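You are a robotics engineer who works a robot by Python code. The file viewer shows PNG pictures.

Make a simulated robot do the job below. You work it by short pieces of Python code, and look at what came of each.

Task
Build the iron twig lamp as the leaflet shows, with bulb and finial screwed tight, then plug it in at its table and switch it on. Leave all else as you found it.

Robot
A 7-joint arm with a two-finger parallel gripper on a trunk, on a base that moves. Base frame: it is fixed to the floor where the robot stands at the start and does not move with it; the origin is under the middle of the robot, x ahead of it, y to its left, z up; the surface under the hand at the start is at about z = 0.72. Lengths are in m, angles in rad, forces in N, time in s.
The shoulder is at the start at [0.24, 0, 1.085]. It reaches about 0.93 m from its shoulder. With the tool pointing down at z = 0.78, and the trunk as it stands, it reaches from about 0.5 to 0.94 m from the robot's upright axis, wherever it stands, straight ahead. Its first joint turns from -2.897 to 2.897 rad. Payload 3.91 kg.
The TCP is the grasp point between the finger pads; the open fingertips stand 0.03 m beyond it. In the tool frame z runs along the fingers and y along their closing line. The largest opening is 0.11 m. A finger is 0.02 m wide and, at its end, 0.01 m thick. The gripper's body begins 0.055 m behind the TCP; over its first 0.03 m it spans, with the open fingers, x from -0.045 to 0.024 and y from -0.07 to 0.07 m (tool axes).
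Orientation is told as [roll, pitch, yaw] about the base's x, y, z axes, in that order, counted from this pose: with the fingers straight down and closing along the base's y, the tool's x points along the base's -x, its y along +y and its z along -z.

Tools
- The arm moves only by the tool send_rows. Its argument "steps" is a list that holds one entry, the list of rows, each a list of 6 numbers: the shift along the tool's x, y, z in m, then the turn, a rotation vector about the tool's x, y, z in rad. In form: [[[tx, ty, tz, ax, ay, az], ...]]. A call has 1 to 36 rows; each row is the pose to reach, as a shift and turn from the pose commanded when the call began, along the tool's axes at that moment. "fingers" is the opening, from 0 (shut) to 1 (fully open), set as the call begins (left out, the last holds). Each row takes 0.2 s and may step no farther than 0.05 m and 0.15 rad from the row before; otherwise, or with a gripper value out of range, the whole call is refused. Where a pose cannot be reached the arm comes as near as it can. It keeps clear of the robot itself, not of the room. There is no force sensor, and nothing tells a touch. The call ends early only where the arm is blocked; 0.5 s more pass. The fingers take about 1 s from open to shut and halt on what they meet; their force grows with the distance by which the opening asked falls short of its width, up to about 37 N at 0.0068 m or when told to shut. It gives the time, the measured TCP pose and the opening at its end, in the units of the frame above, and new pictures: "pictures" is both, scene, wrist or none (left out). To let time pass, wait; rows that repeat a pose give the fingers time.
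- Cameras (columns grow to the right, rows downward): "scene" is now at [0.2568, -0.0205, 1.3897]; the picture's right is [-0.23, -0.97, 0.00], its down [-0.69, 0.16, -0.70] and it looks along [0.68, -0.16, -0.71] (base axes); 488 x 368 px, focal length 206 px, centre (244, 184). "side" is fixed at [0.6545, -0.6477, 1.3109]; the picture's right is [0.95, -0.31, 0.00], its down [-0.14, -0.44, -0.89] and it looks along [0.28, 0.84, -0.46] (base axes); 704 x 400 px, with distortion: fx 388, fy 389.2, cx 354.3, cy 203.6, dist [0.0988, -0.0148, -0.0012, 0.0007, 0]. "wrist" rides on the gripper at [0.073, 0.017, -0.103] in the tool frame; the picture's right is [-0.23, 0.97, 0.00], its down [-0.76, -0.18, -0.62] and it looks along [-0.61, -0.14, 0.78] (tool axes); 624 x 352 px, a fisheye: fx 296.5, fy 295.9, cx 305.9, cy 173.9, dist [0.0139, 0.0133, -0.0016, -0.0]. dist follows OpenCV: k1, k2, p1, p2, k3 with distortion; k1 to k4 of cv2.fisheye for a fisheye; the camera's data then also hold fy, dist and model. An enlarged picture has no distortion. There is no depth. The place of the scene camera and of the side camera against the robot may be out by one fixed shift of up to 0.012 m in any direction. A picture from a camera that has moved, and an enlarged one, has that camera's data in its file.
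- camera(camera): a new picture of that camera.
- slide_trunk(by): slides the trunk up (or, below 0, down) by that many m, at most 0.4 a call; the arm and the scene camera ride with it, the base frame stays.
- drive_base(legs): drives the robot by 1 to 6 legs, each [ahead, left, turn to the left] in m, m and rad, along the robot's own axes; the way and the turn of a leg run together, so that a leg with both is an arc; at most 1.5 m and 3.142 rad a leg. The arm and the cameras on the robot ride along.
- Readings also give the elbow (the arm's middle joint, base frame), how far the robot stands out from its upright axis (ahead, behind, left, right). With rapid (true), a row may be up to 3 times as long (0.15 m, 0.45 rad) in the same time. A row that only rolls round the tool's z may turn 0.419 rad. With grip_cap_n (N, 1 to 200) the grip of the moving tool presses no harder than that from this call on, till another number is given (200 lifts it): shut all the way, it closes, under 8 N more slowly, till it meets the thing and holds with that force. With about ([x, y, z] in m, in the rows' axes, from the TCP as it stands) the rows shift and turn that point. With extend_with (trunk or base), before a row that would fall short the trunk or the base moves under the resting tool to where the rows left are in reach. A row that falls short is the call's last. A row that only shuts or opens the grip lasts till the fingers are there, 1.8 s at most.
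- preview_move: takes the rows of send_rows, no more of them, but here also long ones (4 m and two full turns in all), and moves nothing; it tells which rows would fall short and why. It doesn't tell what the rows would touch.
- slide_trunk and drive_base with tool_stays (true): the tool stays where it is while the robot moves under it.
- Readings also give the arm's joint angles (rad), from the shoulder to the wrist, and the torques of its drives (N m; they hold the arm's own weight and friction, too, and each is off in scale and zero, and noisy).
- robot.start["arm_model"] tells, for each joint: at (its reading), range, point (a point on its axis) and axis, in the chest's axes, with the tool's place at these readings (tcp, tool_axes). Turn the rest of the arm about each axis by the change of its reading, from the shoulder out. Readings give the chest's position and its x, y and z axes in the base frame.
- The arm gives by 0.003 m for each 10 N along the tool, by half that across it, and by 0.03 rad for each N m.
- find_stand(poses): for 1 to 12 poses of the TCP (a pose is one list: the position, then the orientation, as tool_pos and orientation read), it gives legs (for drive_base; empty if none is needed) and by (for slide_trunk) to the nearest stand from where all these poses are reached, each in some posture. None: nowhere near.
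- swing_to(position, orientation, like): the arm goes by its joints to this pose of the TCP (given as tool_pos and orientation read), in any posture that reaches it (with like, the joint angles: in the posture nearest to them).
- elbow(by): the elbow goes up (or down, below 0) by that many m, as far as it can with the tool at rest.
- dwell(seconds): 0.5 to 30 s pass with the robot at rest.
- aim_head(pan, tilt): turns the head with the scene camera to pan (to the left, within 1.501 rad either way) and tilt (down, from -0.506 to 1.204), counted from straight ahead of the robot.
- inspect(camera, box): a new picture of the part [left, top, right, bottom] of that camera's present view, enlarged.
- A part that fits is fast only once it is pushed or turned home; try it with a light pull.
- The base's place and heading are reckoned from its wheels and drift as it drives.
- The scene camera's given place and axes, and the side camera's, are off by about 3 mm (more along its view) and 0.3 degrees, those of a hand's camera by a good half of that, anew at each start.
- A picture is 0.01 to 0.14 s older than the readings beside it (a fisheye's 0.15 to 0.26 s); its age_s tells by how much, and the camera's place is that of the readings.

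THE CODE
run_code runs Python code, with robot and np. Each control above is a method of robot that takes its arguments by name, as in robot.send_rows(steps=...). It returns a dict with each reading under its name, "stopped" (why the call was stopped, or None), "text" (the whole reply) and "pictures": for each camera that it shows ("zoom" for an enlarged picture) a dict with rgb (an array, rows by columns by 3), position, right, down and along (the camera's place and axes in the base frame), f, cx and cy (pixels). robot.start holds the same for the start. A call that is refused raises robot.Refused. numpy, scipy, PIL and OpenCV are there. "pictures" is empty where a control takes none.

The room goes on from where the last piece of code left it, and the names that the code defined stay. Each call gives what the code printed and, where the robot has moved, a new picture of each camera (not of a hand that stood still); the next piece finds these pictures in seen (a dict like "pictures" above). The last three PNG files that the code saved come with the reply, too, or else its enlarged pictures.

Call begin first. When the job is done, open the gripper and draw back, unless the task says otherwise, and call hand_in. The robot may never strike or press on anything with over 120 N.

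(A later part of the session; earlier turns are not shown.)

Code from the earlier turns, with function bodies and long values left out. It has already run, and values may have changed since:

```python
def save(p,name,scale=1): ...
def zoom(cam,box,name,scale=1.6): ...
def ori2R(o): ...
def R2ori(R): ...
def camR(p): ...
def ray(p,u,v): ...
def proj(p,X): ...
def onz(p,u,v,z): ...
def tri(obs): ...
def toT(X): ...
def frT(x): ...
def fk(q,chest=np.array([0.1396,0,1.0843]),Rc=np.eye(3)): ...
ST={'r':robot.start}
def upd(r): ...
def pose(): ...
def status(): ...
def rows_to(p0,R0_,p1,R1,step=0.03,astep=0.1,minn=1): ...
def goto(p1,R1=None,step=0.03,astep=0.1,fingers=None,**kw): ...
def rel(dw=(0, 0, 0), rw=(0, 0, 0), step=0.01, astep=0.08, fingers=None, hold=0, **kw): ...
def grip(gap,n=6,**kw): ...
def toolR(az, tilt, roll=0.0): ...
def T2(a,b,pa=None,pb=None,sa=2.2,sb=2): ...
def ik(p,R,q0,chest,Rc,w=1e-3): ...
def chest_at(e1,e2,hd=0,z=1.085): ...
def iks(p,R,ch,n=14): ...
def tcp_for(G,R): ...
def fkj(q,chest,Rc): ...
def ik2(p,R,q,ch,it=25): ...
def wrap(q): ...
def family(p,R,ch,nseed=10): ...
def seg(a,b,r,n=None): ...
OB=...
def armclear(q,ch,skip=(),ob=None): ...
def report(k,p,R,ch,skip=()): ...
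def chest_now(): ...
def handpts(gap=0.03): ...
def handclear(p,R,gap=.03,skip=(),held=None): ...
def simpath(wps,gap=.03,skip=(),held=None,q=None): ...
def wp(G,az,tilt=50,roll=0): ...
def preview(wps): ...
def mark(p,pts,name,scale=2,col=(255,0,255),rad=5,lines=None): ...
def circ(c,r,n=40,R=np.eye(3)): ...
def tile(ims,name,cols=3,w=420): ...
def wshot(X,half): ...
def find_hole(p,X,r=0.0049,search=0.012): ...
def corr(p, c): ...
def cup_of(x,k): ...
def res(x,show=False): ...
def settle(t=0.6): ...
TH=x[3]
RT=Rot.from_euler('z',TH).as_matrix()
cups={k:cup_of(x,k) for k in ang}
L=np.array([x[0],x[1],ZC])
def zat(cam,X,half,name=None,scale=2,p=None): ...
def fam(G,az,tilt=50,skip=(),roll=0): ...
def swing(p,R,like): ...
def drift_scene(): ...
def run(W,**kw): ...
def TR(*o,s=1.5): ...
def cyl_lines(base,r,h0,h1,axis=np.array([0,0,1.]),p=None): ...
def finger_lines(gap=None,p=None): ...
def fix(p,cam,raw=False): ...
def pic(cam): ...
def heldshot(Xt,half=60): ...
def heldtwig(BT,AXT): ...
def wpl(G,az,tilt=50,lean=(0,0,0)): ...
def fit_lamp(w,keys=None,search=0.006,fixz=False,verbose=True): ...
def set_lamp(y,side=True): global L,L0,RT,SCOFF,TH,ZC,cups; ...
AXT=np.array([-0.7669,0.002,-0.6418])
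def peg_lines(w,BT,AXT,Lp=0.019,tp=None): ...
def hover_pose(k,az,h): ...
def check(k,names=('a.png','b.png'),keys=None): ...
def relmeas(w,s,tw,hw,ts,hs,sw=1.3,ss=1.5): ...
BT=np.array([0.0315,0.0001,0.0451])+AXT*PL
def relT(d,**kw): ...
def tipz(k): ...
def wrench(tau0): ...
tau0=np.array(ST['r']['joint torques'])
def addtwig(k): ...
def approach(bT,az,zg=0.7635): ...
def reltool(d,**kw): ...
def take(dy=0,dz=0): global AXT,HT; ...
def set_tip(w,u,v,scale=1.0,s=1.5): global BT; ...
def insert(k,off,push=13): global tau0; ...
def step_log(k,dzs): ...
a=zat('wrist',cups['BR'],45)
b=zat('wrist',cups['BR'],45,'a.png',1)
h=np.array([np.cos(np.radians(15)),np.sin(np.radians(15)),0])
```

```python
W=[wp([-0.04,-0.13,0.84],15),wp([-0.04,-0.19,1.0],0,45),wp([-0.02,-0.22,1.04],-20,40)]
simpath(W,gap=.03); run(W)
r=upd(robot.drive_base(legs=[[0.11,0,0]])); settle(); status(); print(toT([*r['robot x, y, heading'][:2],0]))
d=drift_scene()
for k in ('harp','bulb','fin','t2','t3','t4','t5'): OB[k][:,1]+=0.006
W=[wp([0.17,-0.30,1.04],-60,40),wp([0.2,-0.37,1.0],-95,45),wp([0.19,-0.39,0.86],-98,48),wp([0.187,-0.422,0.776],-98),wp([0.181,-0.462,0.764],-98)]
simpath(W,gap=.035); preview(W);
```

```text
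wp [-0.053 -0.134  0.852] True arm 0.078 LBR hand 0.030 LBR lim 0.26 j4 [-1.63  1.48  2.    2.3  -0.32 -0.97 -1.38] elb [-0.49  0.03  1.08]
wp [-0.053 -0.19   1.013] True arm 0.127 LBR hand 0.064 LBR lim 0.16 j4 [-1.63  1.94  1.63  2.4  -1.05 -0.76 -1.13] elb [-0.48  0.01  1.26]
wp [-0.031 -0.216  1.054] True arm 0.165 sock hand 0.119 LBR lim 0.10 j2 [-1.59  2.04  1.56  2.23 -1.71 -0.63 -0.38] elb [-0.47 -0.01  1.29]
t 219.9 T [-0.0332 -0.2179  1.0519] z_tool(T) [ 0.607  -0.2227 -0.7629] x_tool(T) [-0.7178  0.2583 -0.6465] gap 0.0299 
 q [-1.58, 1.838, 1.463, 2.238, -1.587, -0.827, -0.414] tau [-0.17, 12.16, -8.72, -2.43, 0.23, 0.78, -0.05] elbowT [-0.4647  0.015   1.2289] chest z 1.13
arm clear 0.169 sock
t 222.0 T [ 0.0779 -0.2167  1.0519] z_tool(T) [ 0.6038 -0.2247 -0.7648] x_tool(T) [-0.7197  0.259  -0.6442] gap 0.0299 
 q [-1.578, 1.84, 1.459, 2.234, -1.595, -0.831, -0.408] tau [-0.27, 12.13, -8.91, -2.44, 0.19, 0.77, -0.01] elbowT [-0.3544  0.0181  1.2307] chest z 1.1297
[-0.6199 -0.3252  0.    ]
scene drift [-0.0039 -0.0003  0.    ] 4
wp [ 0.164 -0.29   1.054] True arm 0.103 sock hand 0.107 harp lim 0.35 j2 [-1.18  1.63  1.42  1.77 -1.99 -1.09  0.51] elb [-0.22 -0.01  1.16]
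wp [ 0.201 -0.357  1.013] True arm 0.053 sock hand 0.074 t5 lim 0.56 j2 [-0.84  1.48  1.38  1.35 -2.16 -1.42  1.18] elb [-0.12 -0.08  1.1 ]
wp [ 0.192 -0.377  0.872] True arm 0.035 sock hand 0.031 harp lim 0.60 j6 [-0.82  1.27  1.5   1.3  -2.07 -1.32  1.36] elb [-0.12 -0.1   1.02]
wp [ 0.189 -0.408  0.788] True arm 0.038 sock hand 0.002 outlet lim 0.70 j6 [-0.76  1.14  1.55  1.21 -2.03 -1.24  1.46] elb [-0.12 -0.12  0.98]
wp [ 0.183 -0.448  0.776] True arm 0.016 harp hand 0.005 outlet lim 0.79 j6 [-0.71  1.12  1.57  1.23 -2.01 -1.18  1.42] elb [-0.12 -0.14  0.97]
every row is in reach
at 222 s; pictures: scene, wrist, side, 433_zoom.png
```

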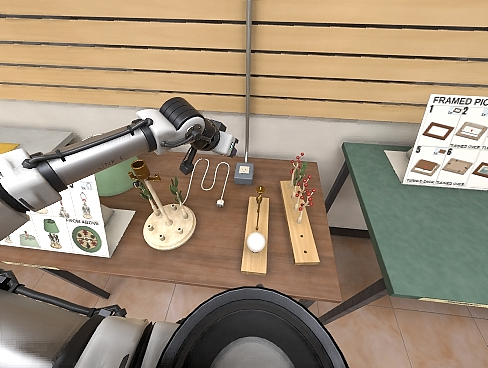

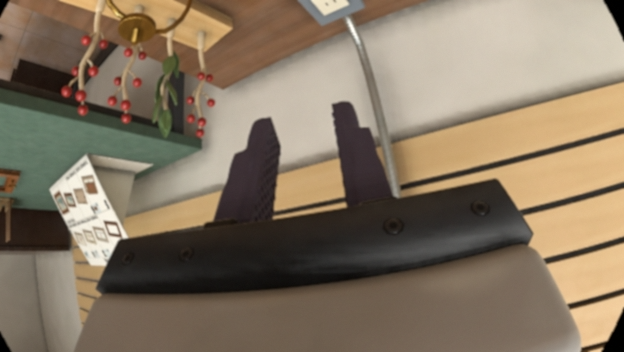

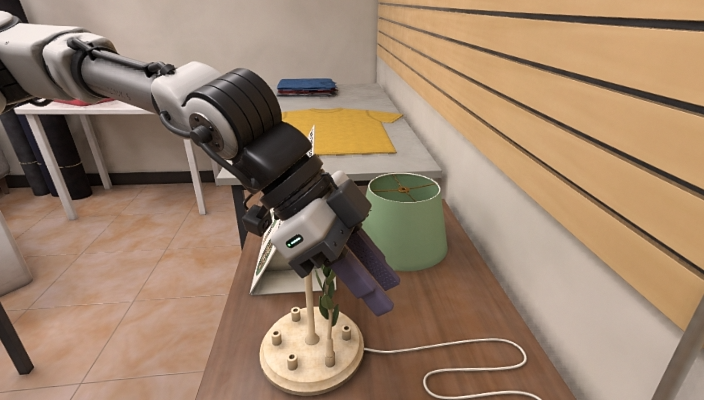

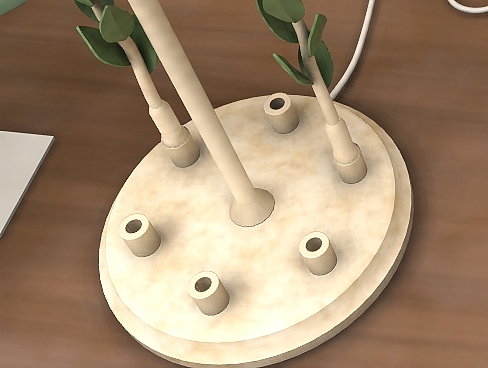

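```python
set_lamp(np.r_[L+RT@[-0.0022,0,0],TH])
def elbow_up(by=0.1):
    r=upd(robot.elbow(by=by)); settle(); status(); print('arm clear %.3f %s'%armclear(np.array(ST['r']['joint angles']),chest_now()))
run([wp([0.15,-0.29,1.04],-50,40)]); elbow_up(0.08)
W=[wp([0.19,-0.36,1.0],-90,45),wp([0.185,-0.39,0.86],-92,48),wp([0.183,-0.422,0.776],-92),wp([0.181,-0.462,0.764],-92)]
simpath(W,gap=.035)
```

```text
t 224.6 T [ 0.1429 -0.2796  1.0558] z_tool(T) [ 0.4149 -0.4928 -0.7648] x_tool(T) [-0.4935  0.5843 -0.6442] gap 0.0299 
 q [-1.288, 1.67, 1.426, 1.929, -1.888, -0.991, 0.271] tau [0.16, 14.34, -9.5, -1.45, -0.21, 0.79, -0.01] elbowT [-0.2507  0.0078  1.1707] chest z 1.1298
arm clear 0.120 sock
t 226.3 T [ 0.1415 -0.2803  1.0536] z_tool(T) [ 0.4125 -0.4909 -0.7674] x_tool(T) [-0.4946  0.5868 -0.6412] gap 0.0299 
 q [-1.306, 1.908, 1.587, 1.932, -2.136, -0.777, 0.4] tau [-0.22, 13.4, -9.61, -3.11, -0.18, 0.7, -0.03] elbowT [-0.2573 -0.0032  1.2467] chest z 1.1291
arm clear 0.150 sock
wp [ 0.19  -0.347  1.013] True arm 0.074 sock hand 0.085 t5 lim 0.31 j2 [-0.94  1.59  1.52  1.46 -2.3  -1.25  1.16] elb [-0.14 -0.06  1.14]
wp [ 0.185 -0.377  0.872] True arm 0.035 sock hand 0.019 harp lim 0.58 j5 [-0.89  1.38  1.66  1.42 -2.2  -1.13  1.31] elb [-0.13 -0.07  1.06]
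wp [ 0.183 -0.408  0.788] True arm 0.034 sock hand 0.015 outlet lim 0.67 j5 [-0.83  1.23  1.72  1.33 -2.16 -1.05  1.41] elb [-0.13 -0.1   1.01]
wp [ 0.181 -0.448  0.776] True arm 0.015 harp hand 0.013 t4 lim 0.71 j5 [-0.77  1.22  1.73  1.33 -2.13 -0.98  1.36] elb [-0.12 -0.12  1.  ]
at 226 s; pictures: scene, wrist, side
```

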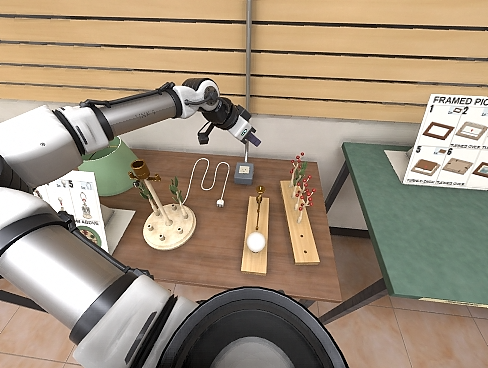

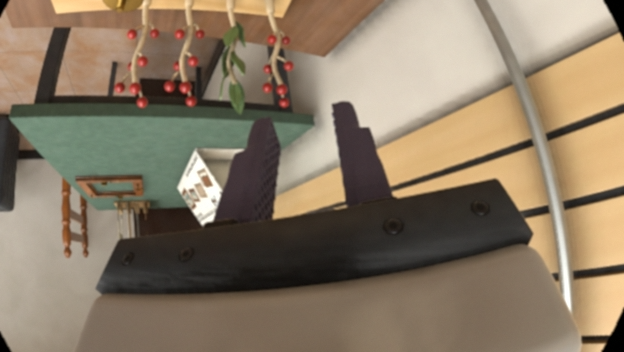

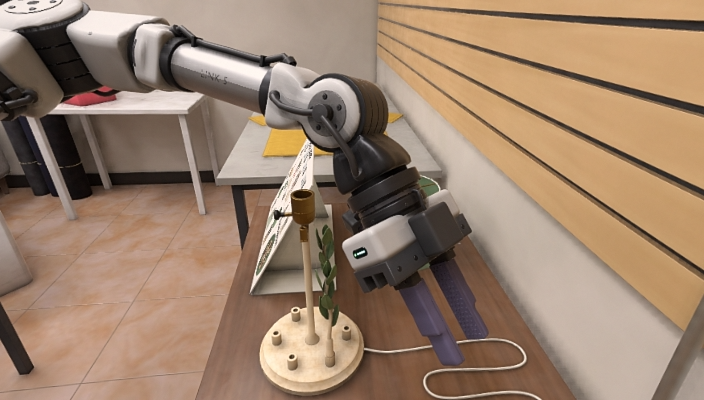

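```python
run(W[:1]); elbow_up(0.04)
run([wp([0.187,-0.385,0.92],-92,46)]); elbow_up(0.04)
run(W[1:2],step=0.02)
b4=frT([0.181,-0.462,.7425]); wb=zat('wrist',b4,100); mark(wb,[b4],'a.png',1.5,lines=[circ(b4,.0074)]+cyl_lines(b4,.006,0,.032,p=wb))
zat('scene',frT([0.1,-0.3,.92]),90,'b.png',2)
```

```text
t 229.1 T [ 0.1908 -0.3474  1.0138] z_tool(T) [-0.0017 -0.7068 -0.7074] x_tool(T) [-0.0003  0.7074 -0.7068] gap 0.0299 
 q [-0.935, 1.593, 1.525, 1.459, -2.292, -1.251, 1.157] tau [-0.09, 17.77, -9.68, -0.22, -0.72, 0.34, -0.03] elbowT [-0.1421 -0.0569  1.1406] chest z 1.1323
arm clear 0.076 sock
t 230.7 T [ 0.1909 -0.3477  1.0141] z_tool(T) [-0.0017 -0.7068 -0.7074] x_tool(T) [-0.0003  0.7074 -0.7068] gap 0.0299 
 q [-0.932, 1.702, 1.646, 1.457, -2.442, -1.176, 1.241] tau [-0.25, 17.4, -10.09, -1.05, -0.67, 0.31, 0.01] elbowT [-0.1429 -0.06    1.175 ] chest z 1.1325
arm clear 0.096 sock
t 232.3 T [ 0.1877 -0.3704  0.9327] z_tool(T) [-0.0219 -0.7184 -0.6953] x_tool(T) [ 0.0241  0.6949 -0.7187] gap 0.0299 
 q [-0.894, 1.581, 1.738, 1.463, -2.381, -1.08, 1.314] tau [-0.04, 18.11, -9.88, -0.48, -0.71, 0.26, 0.01] elbowT [-0.1288 -0.0659  1.1341] chest z 1.1339
arm clear 0.063 sock
t 233.8 T [ 0.1872 -0.3705  0.9347] z_tool(T) [-0.0192 -0.7178 -0.696 ] x_tool(T) [ 0.0234  0.6956 -0.7181] gap 0.0299 
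 q [-0.871, 1.59, 1.834, 1.443, -2.445, -1.018, 1.395] tau [-0.16, 17.61, -9.21, -0.8, -0.73, 0.18, 0.0] elbowT [-0.1245 -0.072   1.1655] chest z 1.1693
arm clear 0.081 sock
t 236.3 T [ 0.1856 -0.3781  0.8698] z_tool(T) [-0.0283 -0.7441 -0.6675] x_tool(T) [ 0.0271  0.6669 -0.7446] gap 0.0299 
 q [-0.848, 1.463, 1.868, 1.374, -2.414, -0.995, 1.48] tau [-0.11, 18.23, -9.2, 0.35, -0.73, 0.17, -0.06] elbowT [-0.1215 -0.0801  1.1173] chest z 1.1669
arm clear 0.050 harp
at 236 s; pictures: scene, wrist, side, a.png, b.png
```

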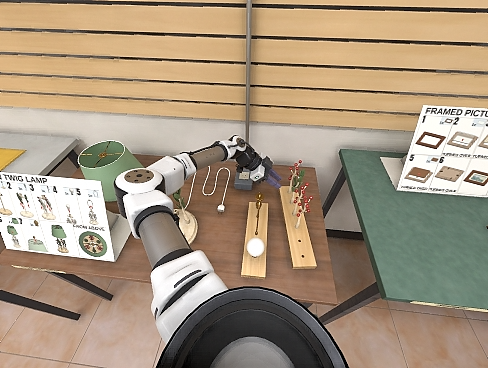

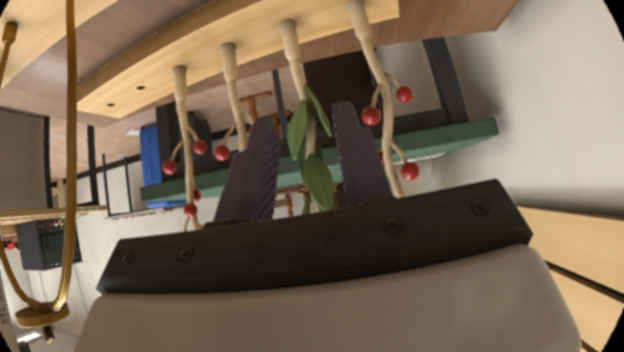

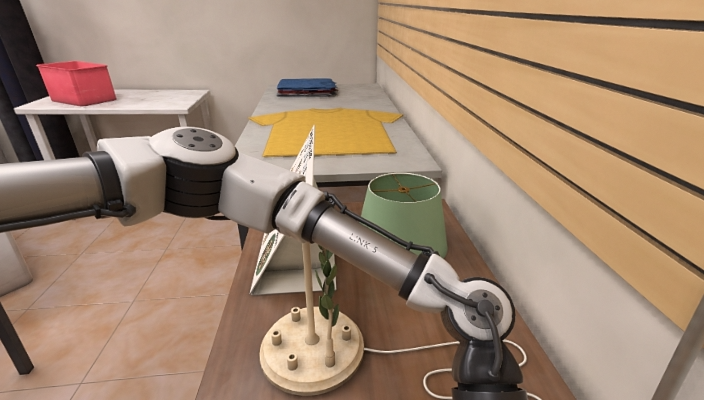

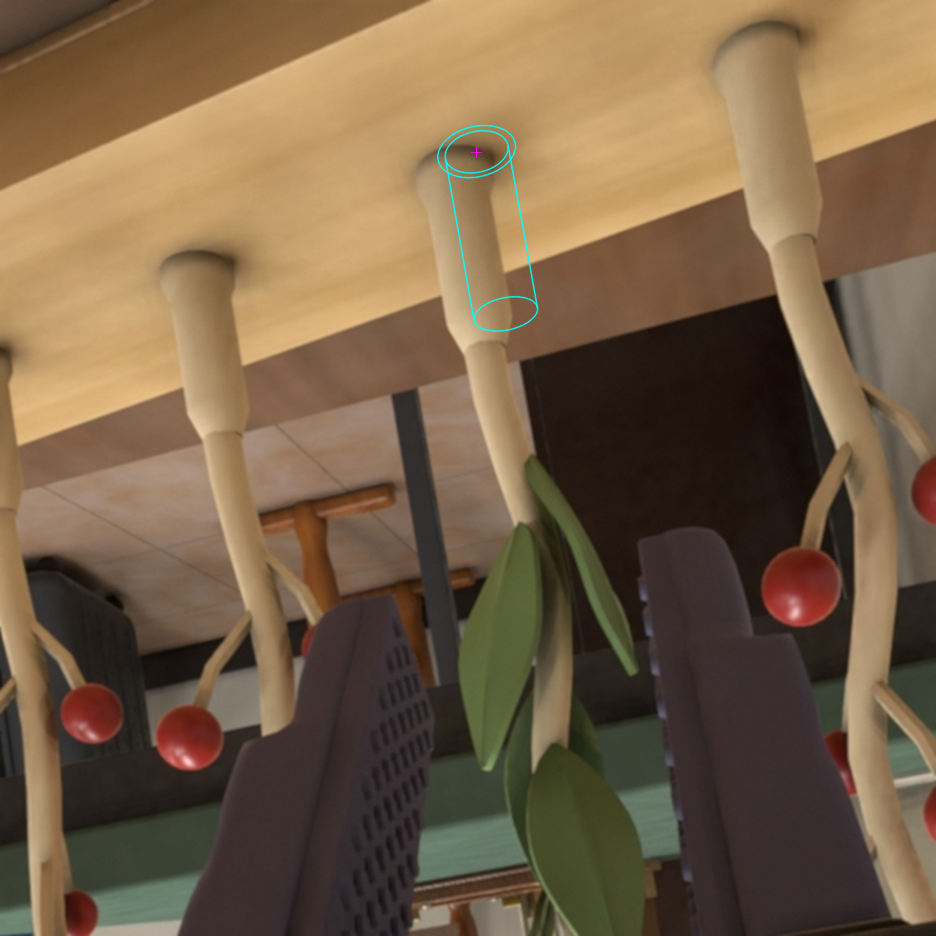

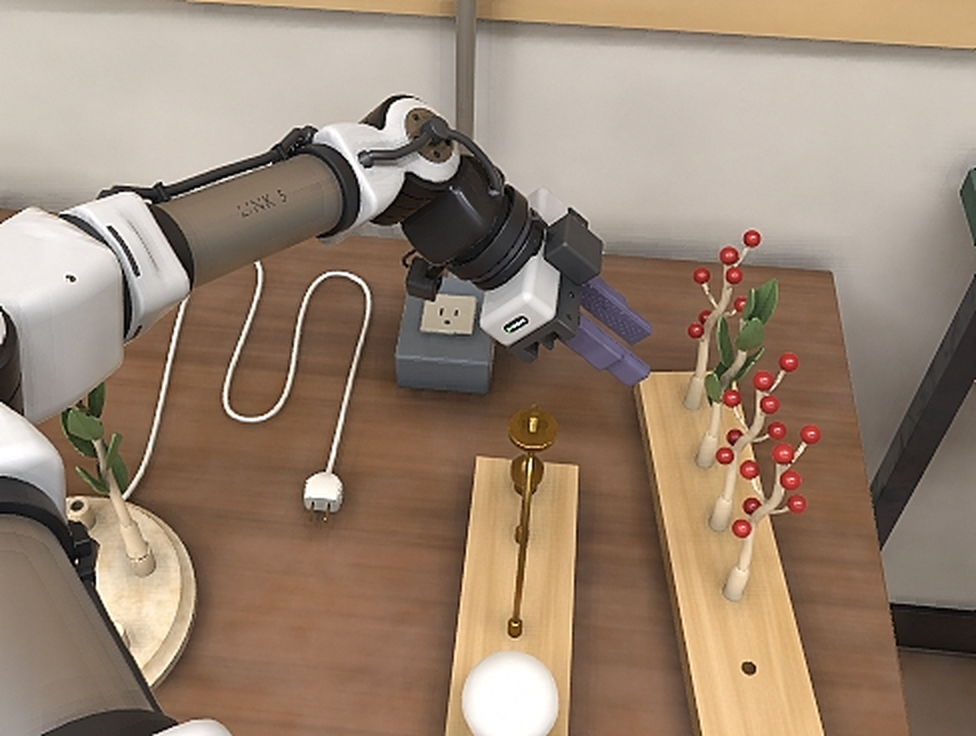

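```python
for n,(u,v) in {'t3':(197,275),'t4':(455,173),'t5':(757,52)}.items(): print(n,toT(onz(wb,u/1.5,v/1.5,.7425)))
t4=toT(onz(wb,455/1.5,173/1.5,.7425))
for i in range(2,6):
    c=t4+np.array([.0587,.0082,0])*(i-4); OB['t%d'%i]=seg([c[0],c[1],.84],[c[0],c[1],.93],.025)
run([wp([t4[0]+.003,t4[1]+.06,.81],-92)],step=0.02); elbow_up(0.03)
simpath([wp([t4[0],t4[1]+.04,.776],-92),wp([t4[0],t4[1],.764],-92)],gap=.03)
```

```text
t3 [ 0.1173 -0.4741  0.7425]
t4 [ 0.1756 -0.4661  0.7425]
t5 [ 0.2336 -0.4576  0.7425]
t 237.8 T [ 0.1793 -0.3928  0.8224] z_tool(T) [-0.0263 -0.7632 -0.6456] x_tool(T) [ 0.0172  0.6454 -0.7637] gap 0.0299 
 q [-0.826, 1.372, 1.899, 1.332, -2.398, -0.949, 1.531] tau [-0.36, 18.3, -9.2, 0.4, -0.76, 0.08, -0.04] elbowT [-0.1187 -0.0905  1.084 ] chest z 1.169
arm clear 0.037 harp
t 239.2 T [ 0.1793 -0.3931  0.8225] z_tool(T) [-0.0256 -0.7633 -0.6456] x_tool(T) [ 0.0166  0.6454 -0.7637] gap 0.0299 
 q [-0.789, 1.461, 2.016, 1.333, -2.58, -0.89, 1.625] tau [-0.28, 17.58, -9.07, -0.36, -0.69, -0.01, 0.0] elbowT [-0.1072 -0.0922  1.1163] chest z 1.168
arm clear 0.037 harp
wp [ 0.176 -0.412  0.788] True arm 0.031 harp hand 0.009 harp lim 0.29 j5 [-0.75  1.4   2.03  1.29 -2.56 -0.85  1.65] elb [-0.1  -0.11  1.09]
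wp [ 0.176 -0.452  0.776] True arm 0.013 harp hand 0.010 t4 lim 0.30 j5 [-0.68  1.37  2.04  1.29 -2.56 -0.79  1.62] elb [-0.09 -0.13  1.08]
at 239 s; pictures: scene, wrist, side
```

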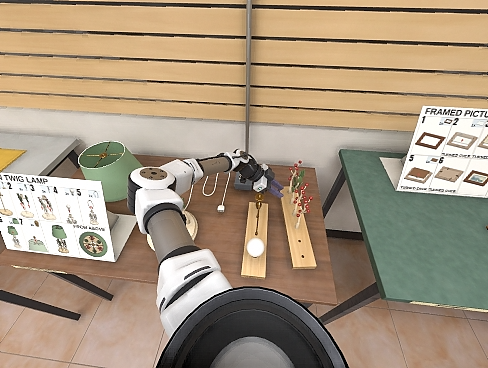

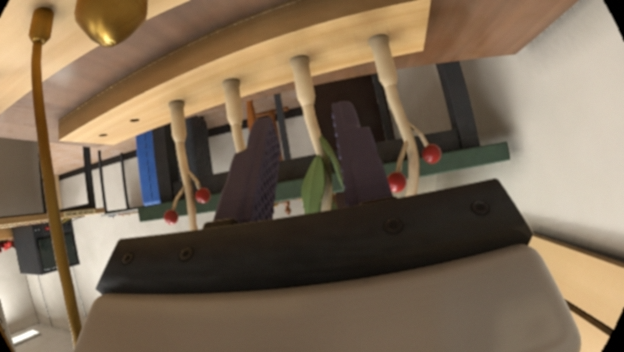

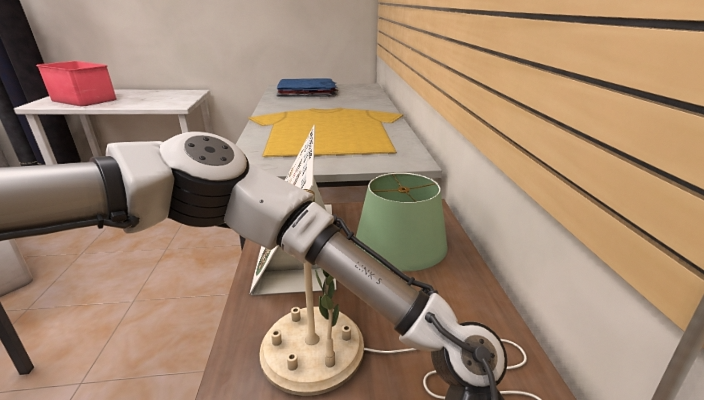

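```python
wA,wB=approach([t4[0]+.001,t4[1]-.001],-95,zg=0.7642)
zat('scene',frT([0.13,-0.36,.85]),60,'c.png',2)
```

```text
t 240.8 T [ 0.1815 -0.4119  0.7887] z_tool(T) [-0.0686 -0.7638 -0.6417] x_tool(T) [ 0.0632  0.6386 -0.7669] gap 0.0299 
 q [-0.747, 1.292, 1.887, 1.218, -2.377, -0.99, 1.613] tau [-0.27, 18.64, -8.5, 1.37, -0.77, 0.04, -0.03] elbowT [-0.1089 -0.1176  1.0596] chest z 1.1696
arm clear 0.042 harp
t 242.8 T [ 0.1783 -0.4535  0.7745] z_tool(T) [-0.0676 -0.7652 -0.6402] x_tool(T) [ 0.0497  0.6383 -0.7682] gap 0.0299 
 q [-0.686, 1.272, 1.901, 1.229, -2.37, -0.916, 1.567] tau [0.14, 17.57, -8.5, 1.09, -0.77, 0.02, 0.01] elbowT [-0.0952 -0.1351  1.0507] chest z 1.1692
arm clear 0.014 harp
base in tool [ 0.0151 -0.0003  0.0303]
at 243 s; pictures: scene, wrist, side, a.png, b.png, c.png
```

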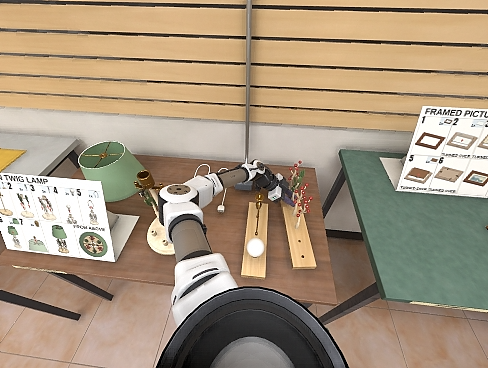

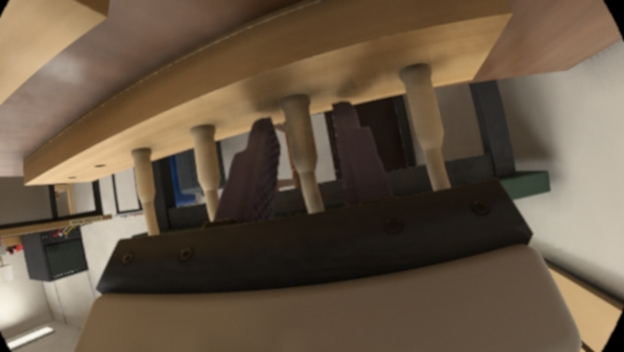

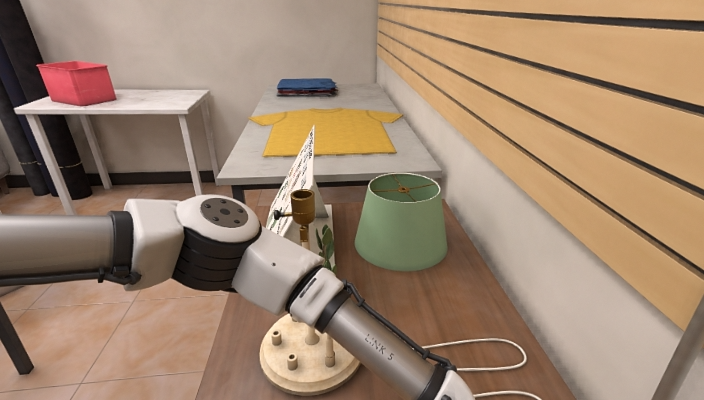

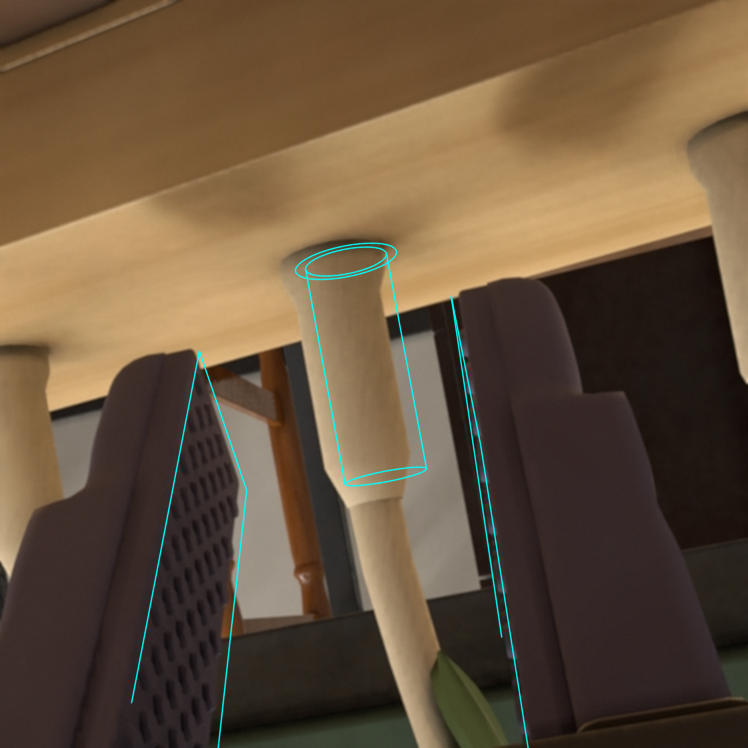

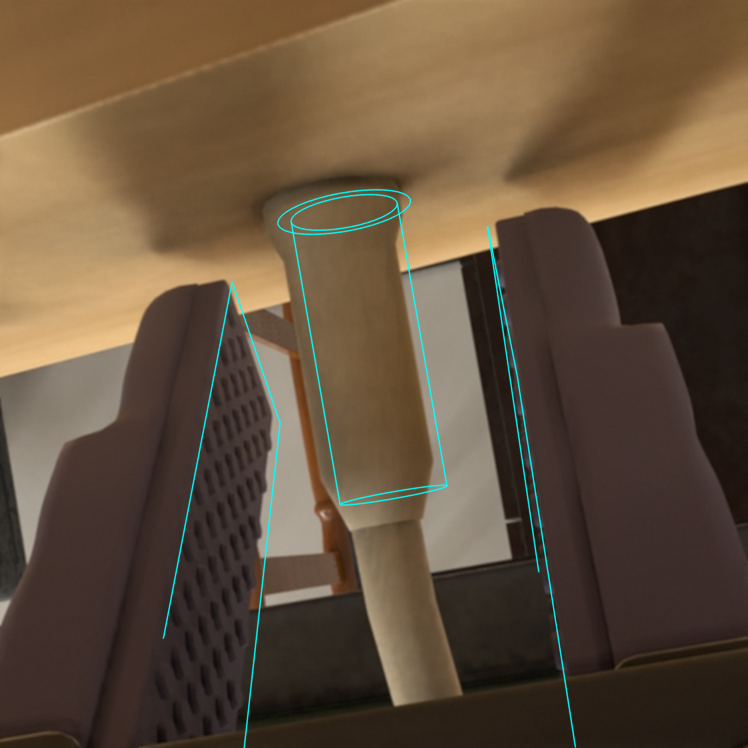

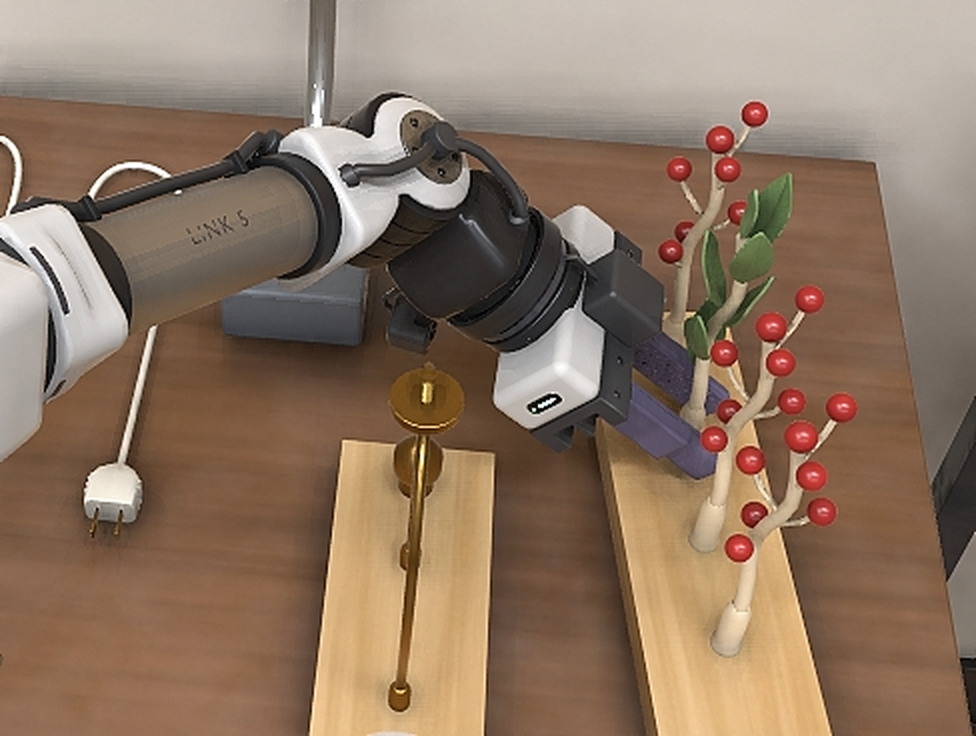

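```python
w4=take(-0.0016,0.001)
OB.pop('t4',None); HT=heldtwig(BT,AXT)
W=[wp([0.183,-0.40,0.82],-93),wp([0.19,-0.38,0.92],-92),wp([0.18,-0.34,1.03],-80,47),wp([0.12,-0.26,1.04],-40,45),wp([0.08,-0.22,1.03],-20,47)]
simpath(W,gap=.012,held=HT);
```

```text
gap 0.0111 [-0.7682  0.002  -0.6402]
wp [ 0.184 -0.386  0.832] True arm 0.038 harp hand 0.006 t5 lim 0.49 j5 [-0.83  1.36  1.86  1.31 -2.38 -1.01  1.54] elb [-0.12 -0.09  1.08]
wp [ 0.19  -0.366  0.932] True arm 0.047 harp hand 0.017 harp lim 0.42 j5 [-0.89  1.51  1.78  1.4  -2.44 -1.07  1.43] elb [-0.13 -0.07  1.14]
wp [ 0.178 -0.327  1.042] True arm 0.068 sock hand 0.056 t5 lim 0.38 j5 [-1.06  1.74  1.7   1.61 -2.48 -0.98  1.16] elb [-0.18 -0.03  1.23]
wp [ 0.11  -0.252  1.053] True arm 0.122 sock hand 0.081 harp lim 0.01 j2 [-1.41  2.15  1.85  2.11 -2.43 -0.32  0.56] elb [-0.3  -0.03  1.36]
wp [ 0.068 -0.215  1.042] True arm 0.132 sock hand 0.091 harp lim -0.29 j2 [-1.44  2.46  2.04  2.34 -2.51  0.1   0.34] elb [-0.32 -0.09  1.44]
at 251 s; pictures: scene, wrist, side, a.png
```

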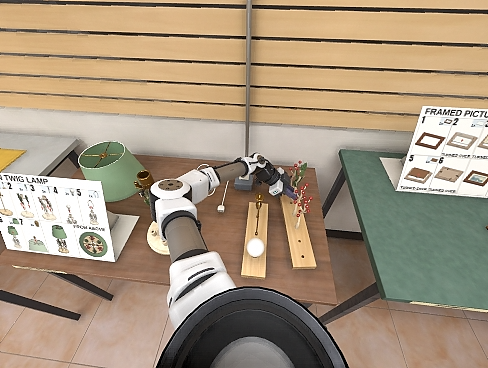

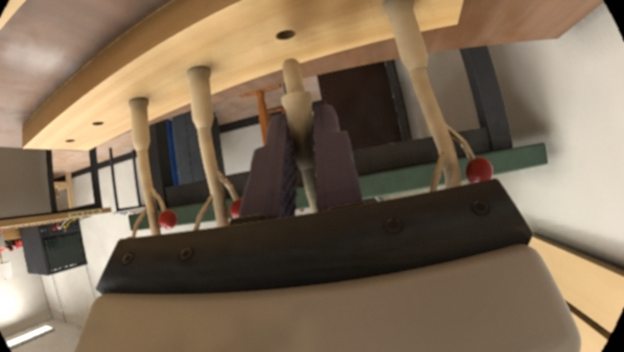

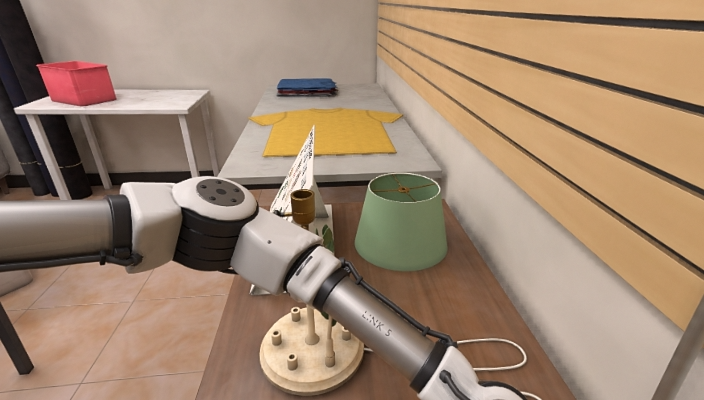

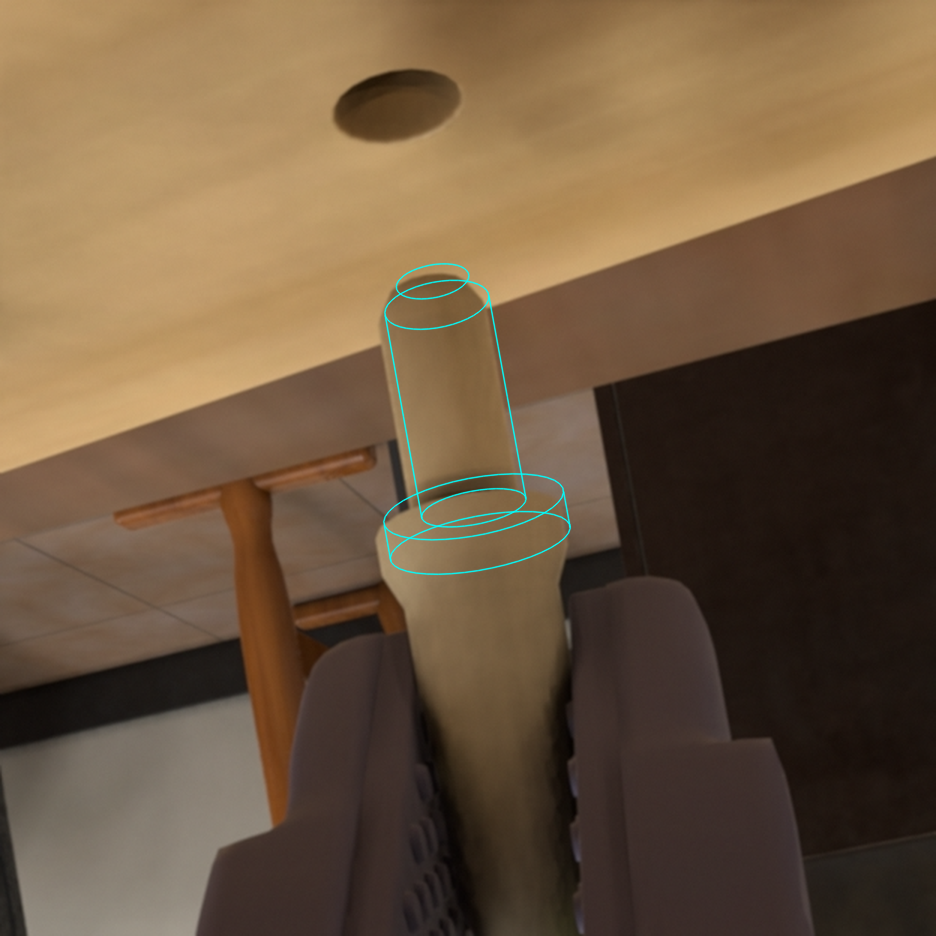

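```python
set_tip(w4,429,291,0.96); HT=heldtwig(BT,AXT)
run(W[:1],step=0.015); run(W[1:3]); run(W[3:4])
W=[wp([0.03,-0.17,1.03],-35,45),wp([-0.08,-0.09,0.95],-35,48),wp([-0.12,0.0,0.84],-25),hover_pose('F',-15,0.007)]
simpath(W,gap=.012,held=HT); preview(W);
```

```text
BT [0.0199 0.0007 0.0257]
t 252.9 T [ 0.1839 -0.3847  0.8307] z_tool(T) [-0.0424 -0.7619 -0.6464] x_tool(T) [ 0.0359  0.6454 -0.763 ] gap 0.0111 
 q [-0.82, 1.37, 1.871, 1.3, -2.391, -1.002, 1.546] tau [-0.42, 18.06, -8.98, 1.14, -0.83, 0.09, 0.02] elbowT [-0.1194 -0.0929  1.0884] chest z 1.1696
arm clear 0.045 harp
t 255.9 T [ 0.1759 -0.3256  1.0416] z_tool(T) [ 0.1279 -0.7247 -0.6771] x_tool(T) [-0.1195  0.6665 -0.7359] gap 0.0111 
 q [-1.066, 1.695, 1.667, 1.609, -2.428, -1.005, 1.133] tau [-0.04, 16.84, -10.52, -1.25, -0.77, 0.4, -0.03] elbowT [-0.1786 -0.0306  1.211 ] chest z 1.1696
arm clear 0.109 sock
t 258.3 T [ 0.1103 -0.2539  1.0539] z_tool(T) [ 0.5408 -0.454  -0.7081] x_tool(T) [-0.5391  0.4591 -0.7061] gap 0.0111 
 q [-1.445, 1.984, 1.728, 2.112, -2.059, -0.463, 0.272] tau [-0.08, 12.5, -8.8, -2.94, -0.16, 0.88, 0.08] elbowT [-0.3042 -0.0038  1.3074] chest z 1.168
arm clear 0.134 sock
wp [ 0.02  -0.163  1.043] True arm 0.080 sock hand 0.057 sock lim 0.19 j2 [-1.83  1.89  1.67  2.25 -2.1  -0.55  0.46] elb [-0.44  0.01  1.28]
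wp [-0.091 -0.082  0.962] True arm 0.052 sock hand 0.017 sock lim 0.29 j4 [-2.21  1.61  1.8   2.24 -2.12 -0.73  0.93] elb [-0.57 -0.02  1.18]
wp [-0.132  0.006  0.852] True arm 0.065 sock hand 0.032 sock lim 0.35 j4 [-2.32  1.41  1.97  1.99 -2.08 -0.73  1.18] elb [-0.6  -0.05  1.1 ]
wp [-0.071  0.001  0.825] True arm 0.101 stem hand 0.012 sock lim 0.49 j3 [-2.14  1.45  2.07  1.98 -1.91 -0.4   0.85] elb [-0.55 -0.01  1.11]
every row is in reach
at 258 s; pictures: scene, wrist, side
```

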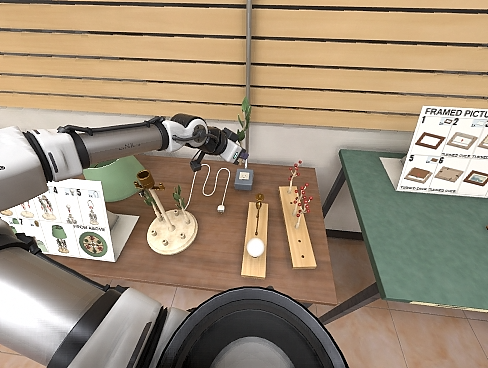

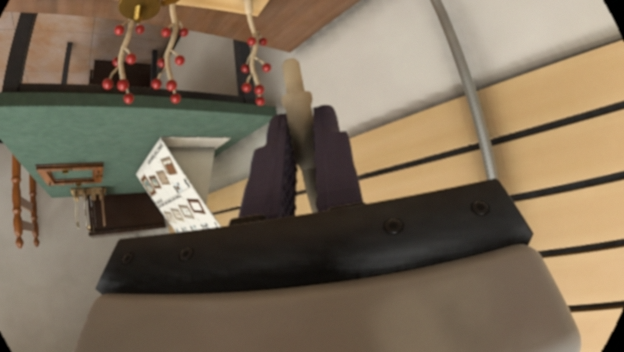

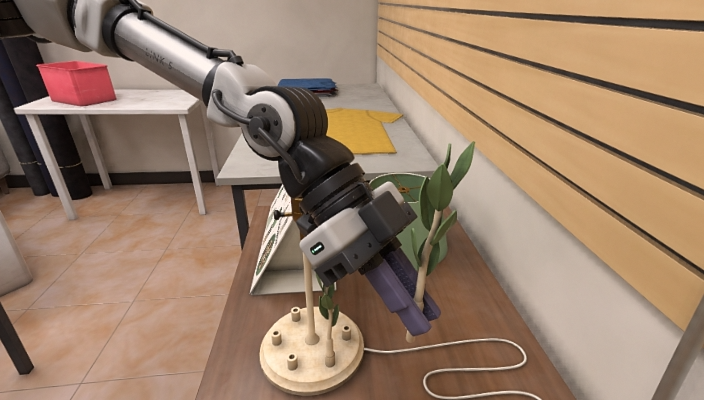

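```python
W=[wp([0.02,-0.19,1.03],-32,45),wp([-0.09,-0.125,0.96],-35,47),wp([-0.135,-0.03,0.85],-25),wp([-0.11,0.0,0.82],-15)]
simpath(W,gap=.012,held=HT); r=preview(W)
if 'every row is in reach' in r['text']:
    run(W)
    w5=heldshot(BT,120); y=fit_lamp(w5,['F','FL','FR','B']); mark(w5,list(cups.values()),'c.png',1.2,lines=peg_lines(w5,BT,AXT))
    run([hover_pose('F',-15,0.007)],step=0.008)
    w,s=check('F')
```

```text
wp [ 0.009 -0.183  1.043] True arm 0.103 sock hand 0.077 sock lim 0.16 j2 [-1.84  2.    1.69  2.34 -2.05 -0.42  0.32] elb [-0.44 -0.    1.31]
wp [-0.101 -0.117  0.972] True arm 0.082 sock hand 0.048 sock lim 0.18 j4 [-2.23  1.68  1.8   2.36 -2.08 -0.66  0.84] elb [-0.57 -0.02  1.2 ]
wp [-0.147 -0.024  0.862] True arm 0.087 sock hand 0.050 sock lim 0.22 j4 [-2.38  1.45  2.    2.11 -2.05 -0.68  1.14] elb [-0.62 -0.06  1.11]
wp [-0.123  0.004  0.832] True arm 0.137 table hand 0.050 sock lim 0.48 j4 [-2.3   1.44  2.07  2.04 -1.96 -0.49  0.97] elb [-0.6  -0.04  1.11]
every row is in reach
t 266.4 T [-0.1226  0.0047  0.8295] z_tool(T) [ 0.7433 -0.1939 -0.6402] x_tool(T) [-0.6186  0.1649 -0.7682] gap 0.0111 
 q [-2.496, 0.187, 1.311, 2.033, -1.072, -1.737, 1.054] tau [-0.41, 4.58, -1.99, 7.5, -0.87, 0.52, -0.05] elbowT [-0.4206 -0.2553  0.819 ] chest z 1.17
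arm clear 0.135 table
['F', 'FL', 'FR', 'B'] dL(T) [0.0018 0.0015 0.0002] dTH 0.0042 [ 0.3  0.7  0.1 -1.4  0.2  1.5 -0.7 -0.6  0.2  0.8]
t 268.8 T [-0.0724  0.0008  0.824 ] z_tool(T) [ 0.7433 -0.1939 -0.6402] x_tool(T) [-0.6186  0.1649 -0.7682] gap 0.0111 
 q [-2.32, 0.262, 1.304, 1.984, -1.066, -1.587, 0.962] tau [-0.26, 5.24, -2.54, 7.42, -0.85, 0.59, 0.06] elbowT [-0.4249 -0.2267  0.8244] chest z 1.1702
arm clear 0.103 stem
tip-cup by readings [-0.0014 -0.0002  0.0065] axis [-0.0001 -0.0005  1.    ]
tip-cup by wrist [ 0.0002 -0.0021  0.0065] area 0.9366525665211917
at 269 s; pictures: scene, wrist, side, c.png, a.png, b.png
```

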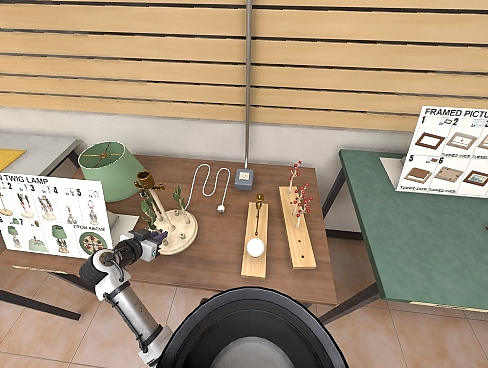

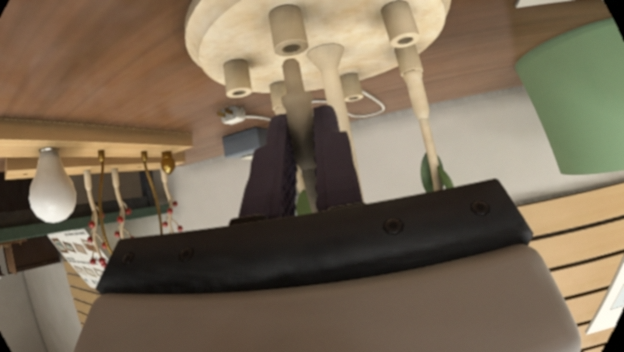

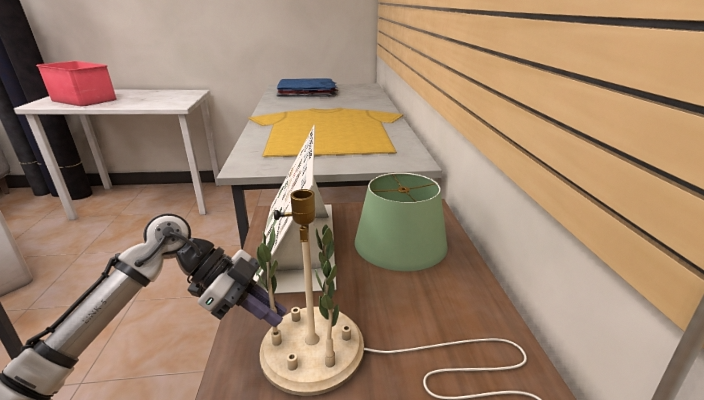

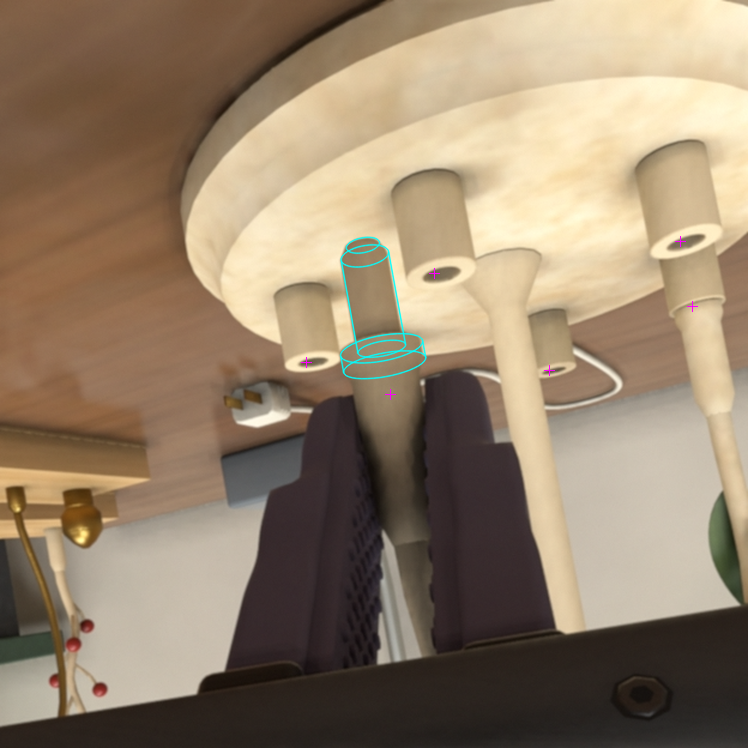

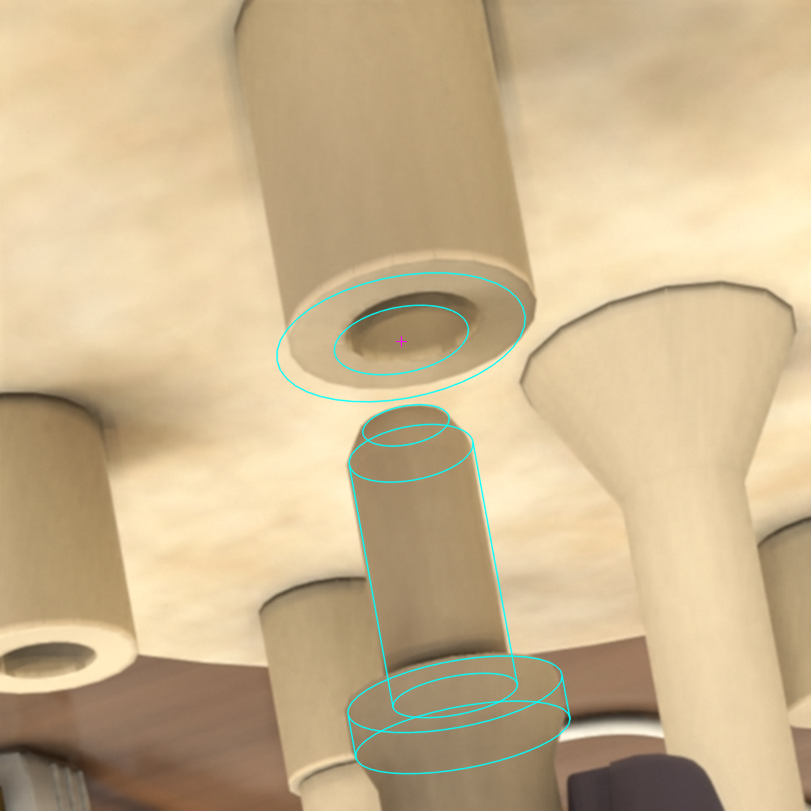

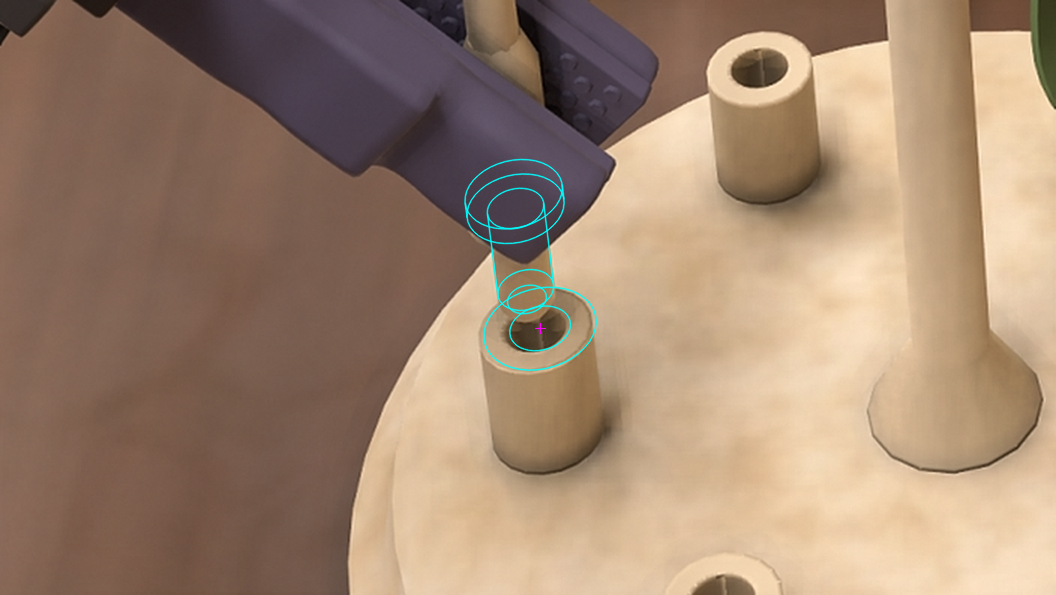

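```python
T_,H_=relmeas(w,s,(406,425),(412,328),(527,309),(535,330))
def insert(k,off,push=11):
    global tau0
    off=np.array(off)
    relT([-off[0],-off[1],-(off[2]-0.003)],step=0.001); tau0=np.array(ST['r']['joint torques']); z0=tipz(k)[2]
    ims=[zat('wrist',cups[k],50)['rgb']]; tot=0; ok=True
    for dz in (0.004,0.004,0.005,0.005):
        relT([0,0,-dz],step=0.0015); tot+=dz; F=wrench(tau0); print('in',round(tot,4),round(z0-tipz(k)[2],4),F.round(1))
        if F[2]>5 or tot-(z0-tipz(k)[2])>0.003: ok=False; break
    ims.append(zat('wrist',cups[k],50)['rgb'])
    if ok:
        for i in range(7):
            relT([0,0,-0.002],step=0.001); tot+=.002; F=wrench(tau0); d=z0-tipz(k)[2]; print('push',round(tot,4),round(d,4),F.round(1))
            if F[2]>push or tot-d>0.007: break
        ims.append(zat('wrist',cups[k],50)['rgb'])
        lag=tot-d
        relT([0,0,lag-0.0015],step=0.001); up=lag-0.0015
        for i in range(5):
            F=wrench(tau0); d2=z0-tipz(k)[2]; print('ease',round(up-lag,4),round(d2,4),F.round(1))
            if F[2]<-1.5 or d-d2>0.001 or up-lag>0.0012: break
            relT([0,0,0.0007],step=0.001); up+=.0007
        ims.append(zat('wrist',cups[k],50)['rgb'])
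        if d-d2>0.001: ok=False; print('CAME OUT')
        else:
            relT([0,0,-0.002],step=0.001); print('rest',round(z0-tipz(k)[2],4),wrench(tau0).round(1))
    tile(ims,'a.png',4,320); return ok
def release(k,az,back=0.045):
    grip(0.03,5); settle(); addtwig(k)
    h=np.array([np.cos(np.radians(az)),np.sin(np.radians(az)),0])
    relT(-back*h+[0,0,0.015],step=0.008)
    zat('wrist',cups[k],60,'b.png',0.9)
if insert('F',(T_-H_)@RT): release('F',-15)
status()
```

```text
tip-hole [-0.0004 -0.0017  0.0064] [0.0006, 0.0006] [0.0004, 0.0004] tip in tool [0.0347 0.0001 0.0386] hole T [-0.0647  0.0008  0.7662]
in 0.004 0.0029 [ 2.4  2.1 -1. ]
in 0.008 0.0078 [-1.2 -1.3 -1.2]
in 0.013 0.0135 [-1.1 -1.6 -0.6]
in 0.018 0.0175 [ 0.1  0.1 -0.9]
push 0.02 0.0197 [ 4.9  5.  -1.6]
push 0.022 0.0229 [ 3.5  3.  -1. ]
push 0.024 0.0221 [5.7 8.1 2.3]
push 0.026 0.0221 [2.9 4.3 7.9]
push 0.028 0.0221 [ 3.9  3.3 16.3]
ease -0.0015 0.0221 [2.6 4.  4.4]
ease -0.0008 0.0222 [0.1 1.5 3. ]
ease -0.0001 0.0222 [1.5 4.8 0.1]
ease 0.0006 0.0221 [ 4.2  7.1 -2.9]
rest 0.0221 [2.5 5.2 2.3]
t 293.3 T [-0.1155  0.0133  0.8126] z_tool(T) [ 0.743  -0.2026 -0.6379] x_tool(T) [-0.6167  0.163  -0.7701] gap 0.03 
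 q [-2.454, 0.225, 1.307, 1.963, -1.091, -1.674, 1.075] tau [-0.05, 4.85, -2.22, 7.25, -0.83, 0.52, 0.03] elbowT [-0.4313 -0.2444  0.822 ] chest z 1.17
at 293 s; pictures: scene, wrist, side, a.png, b.png
```

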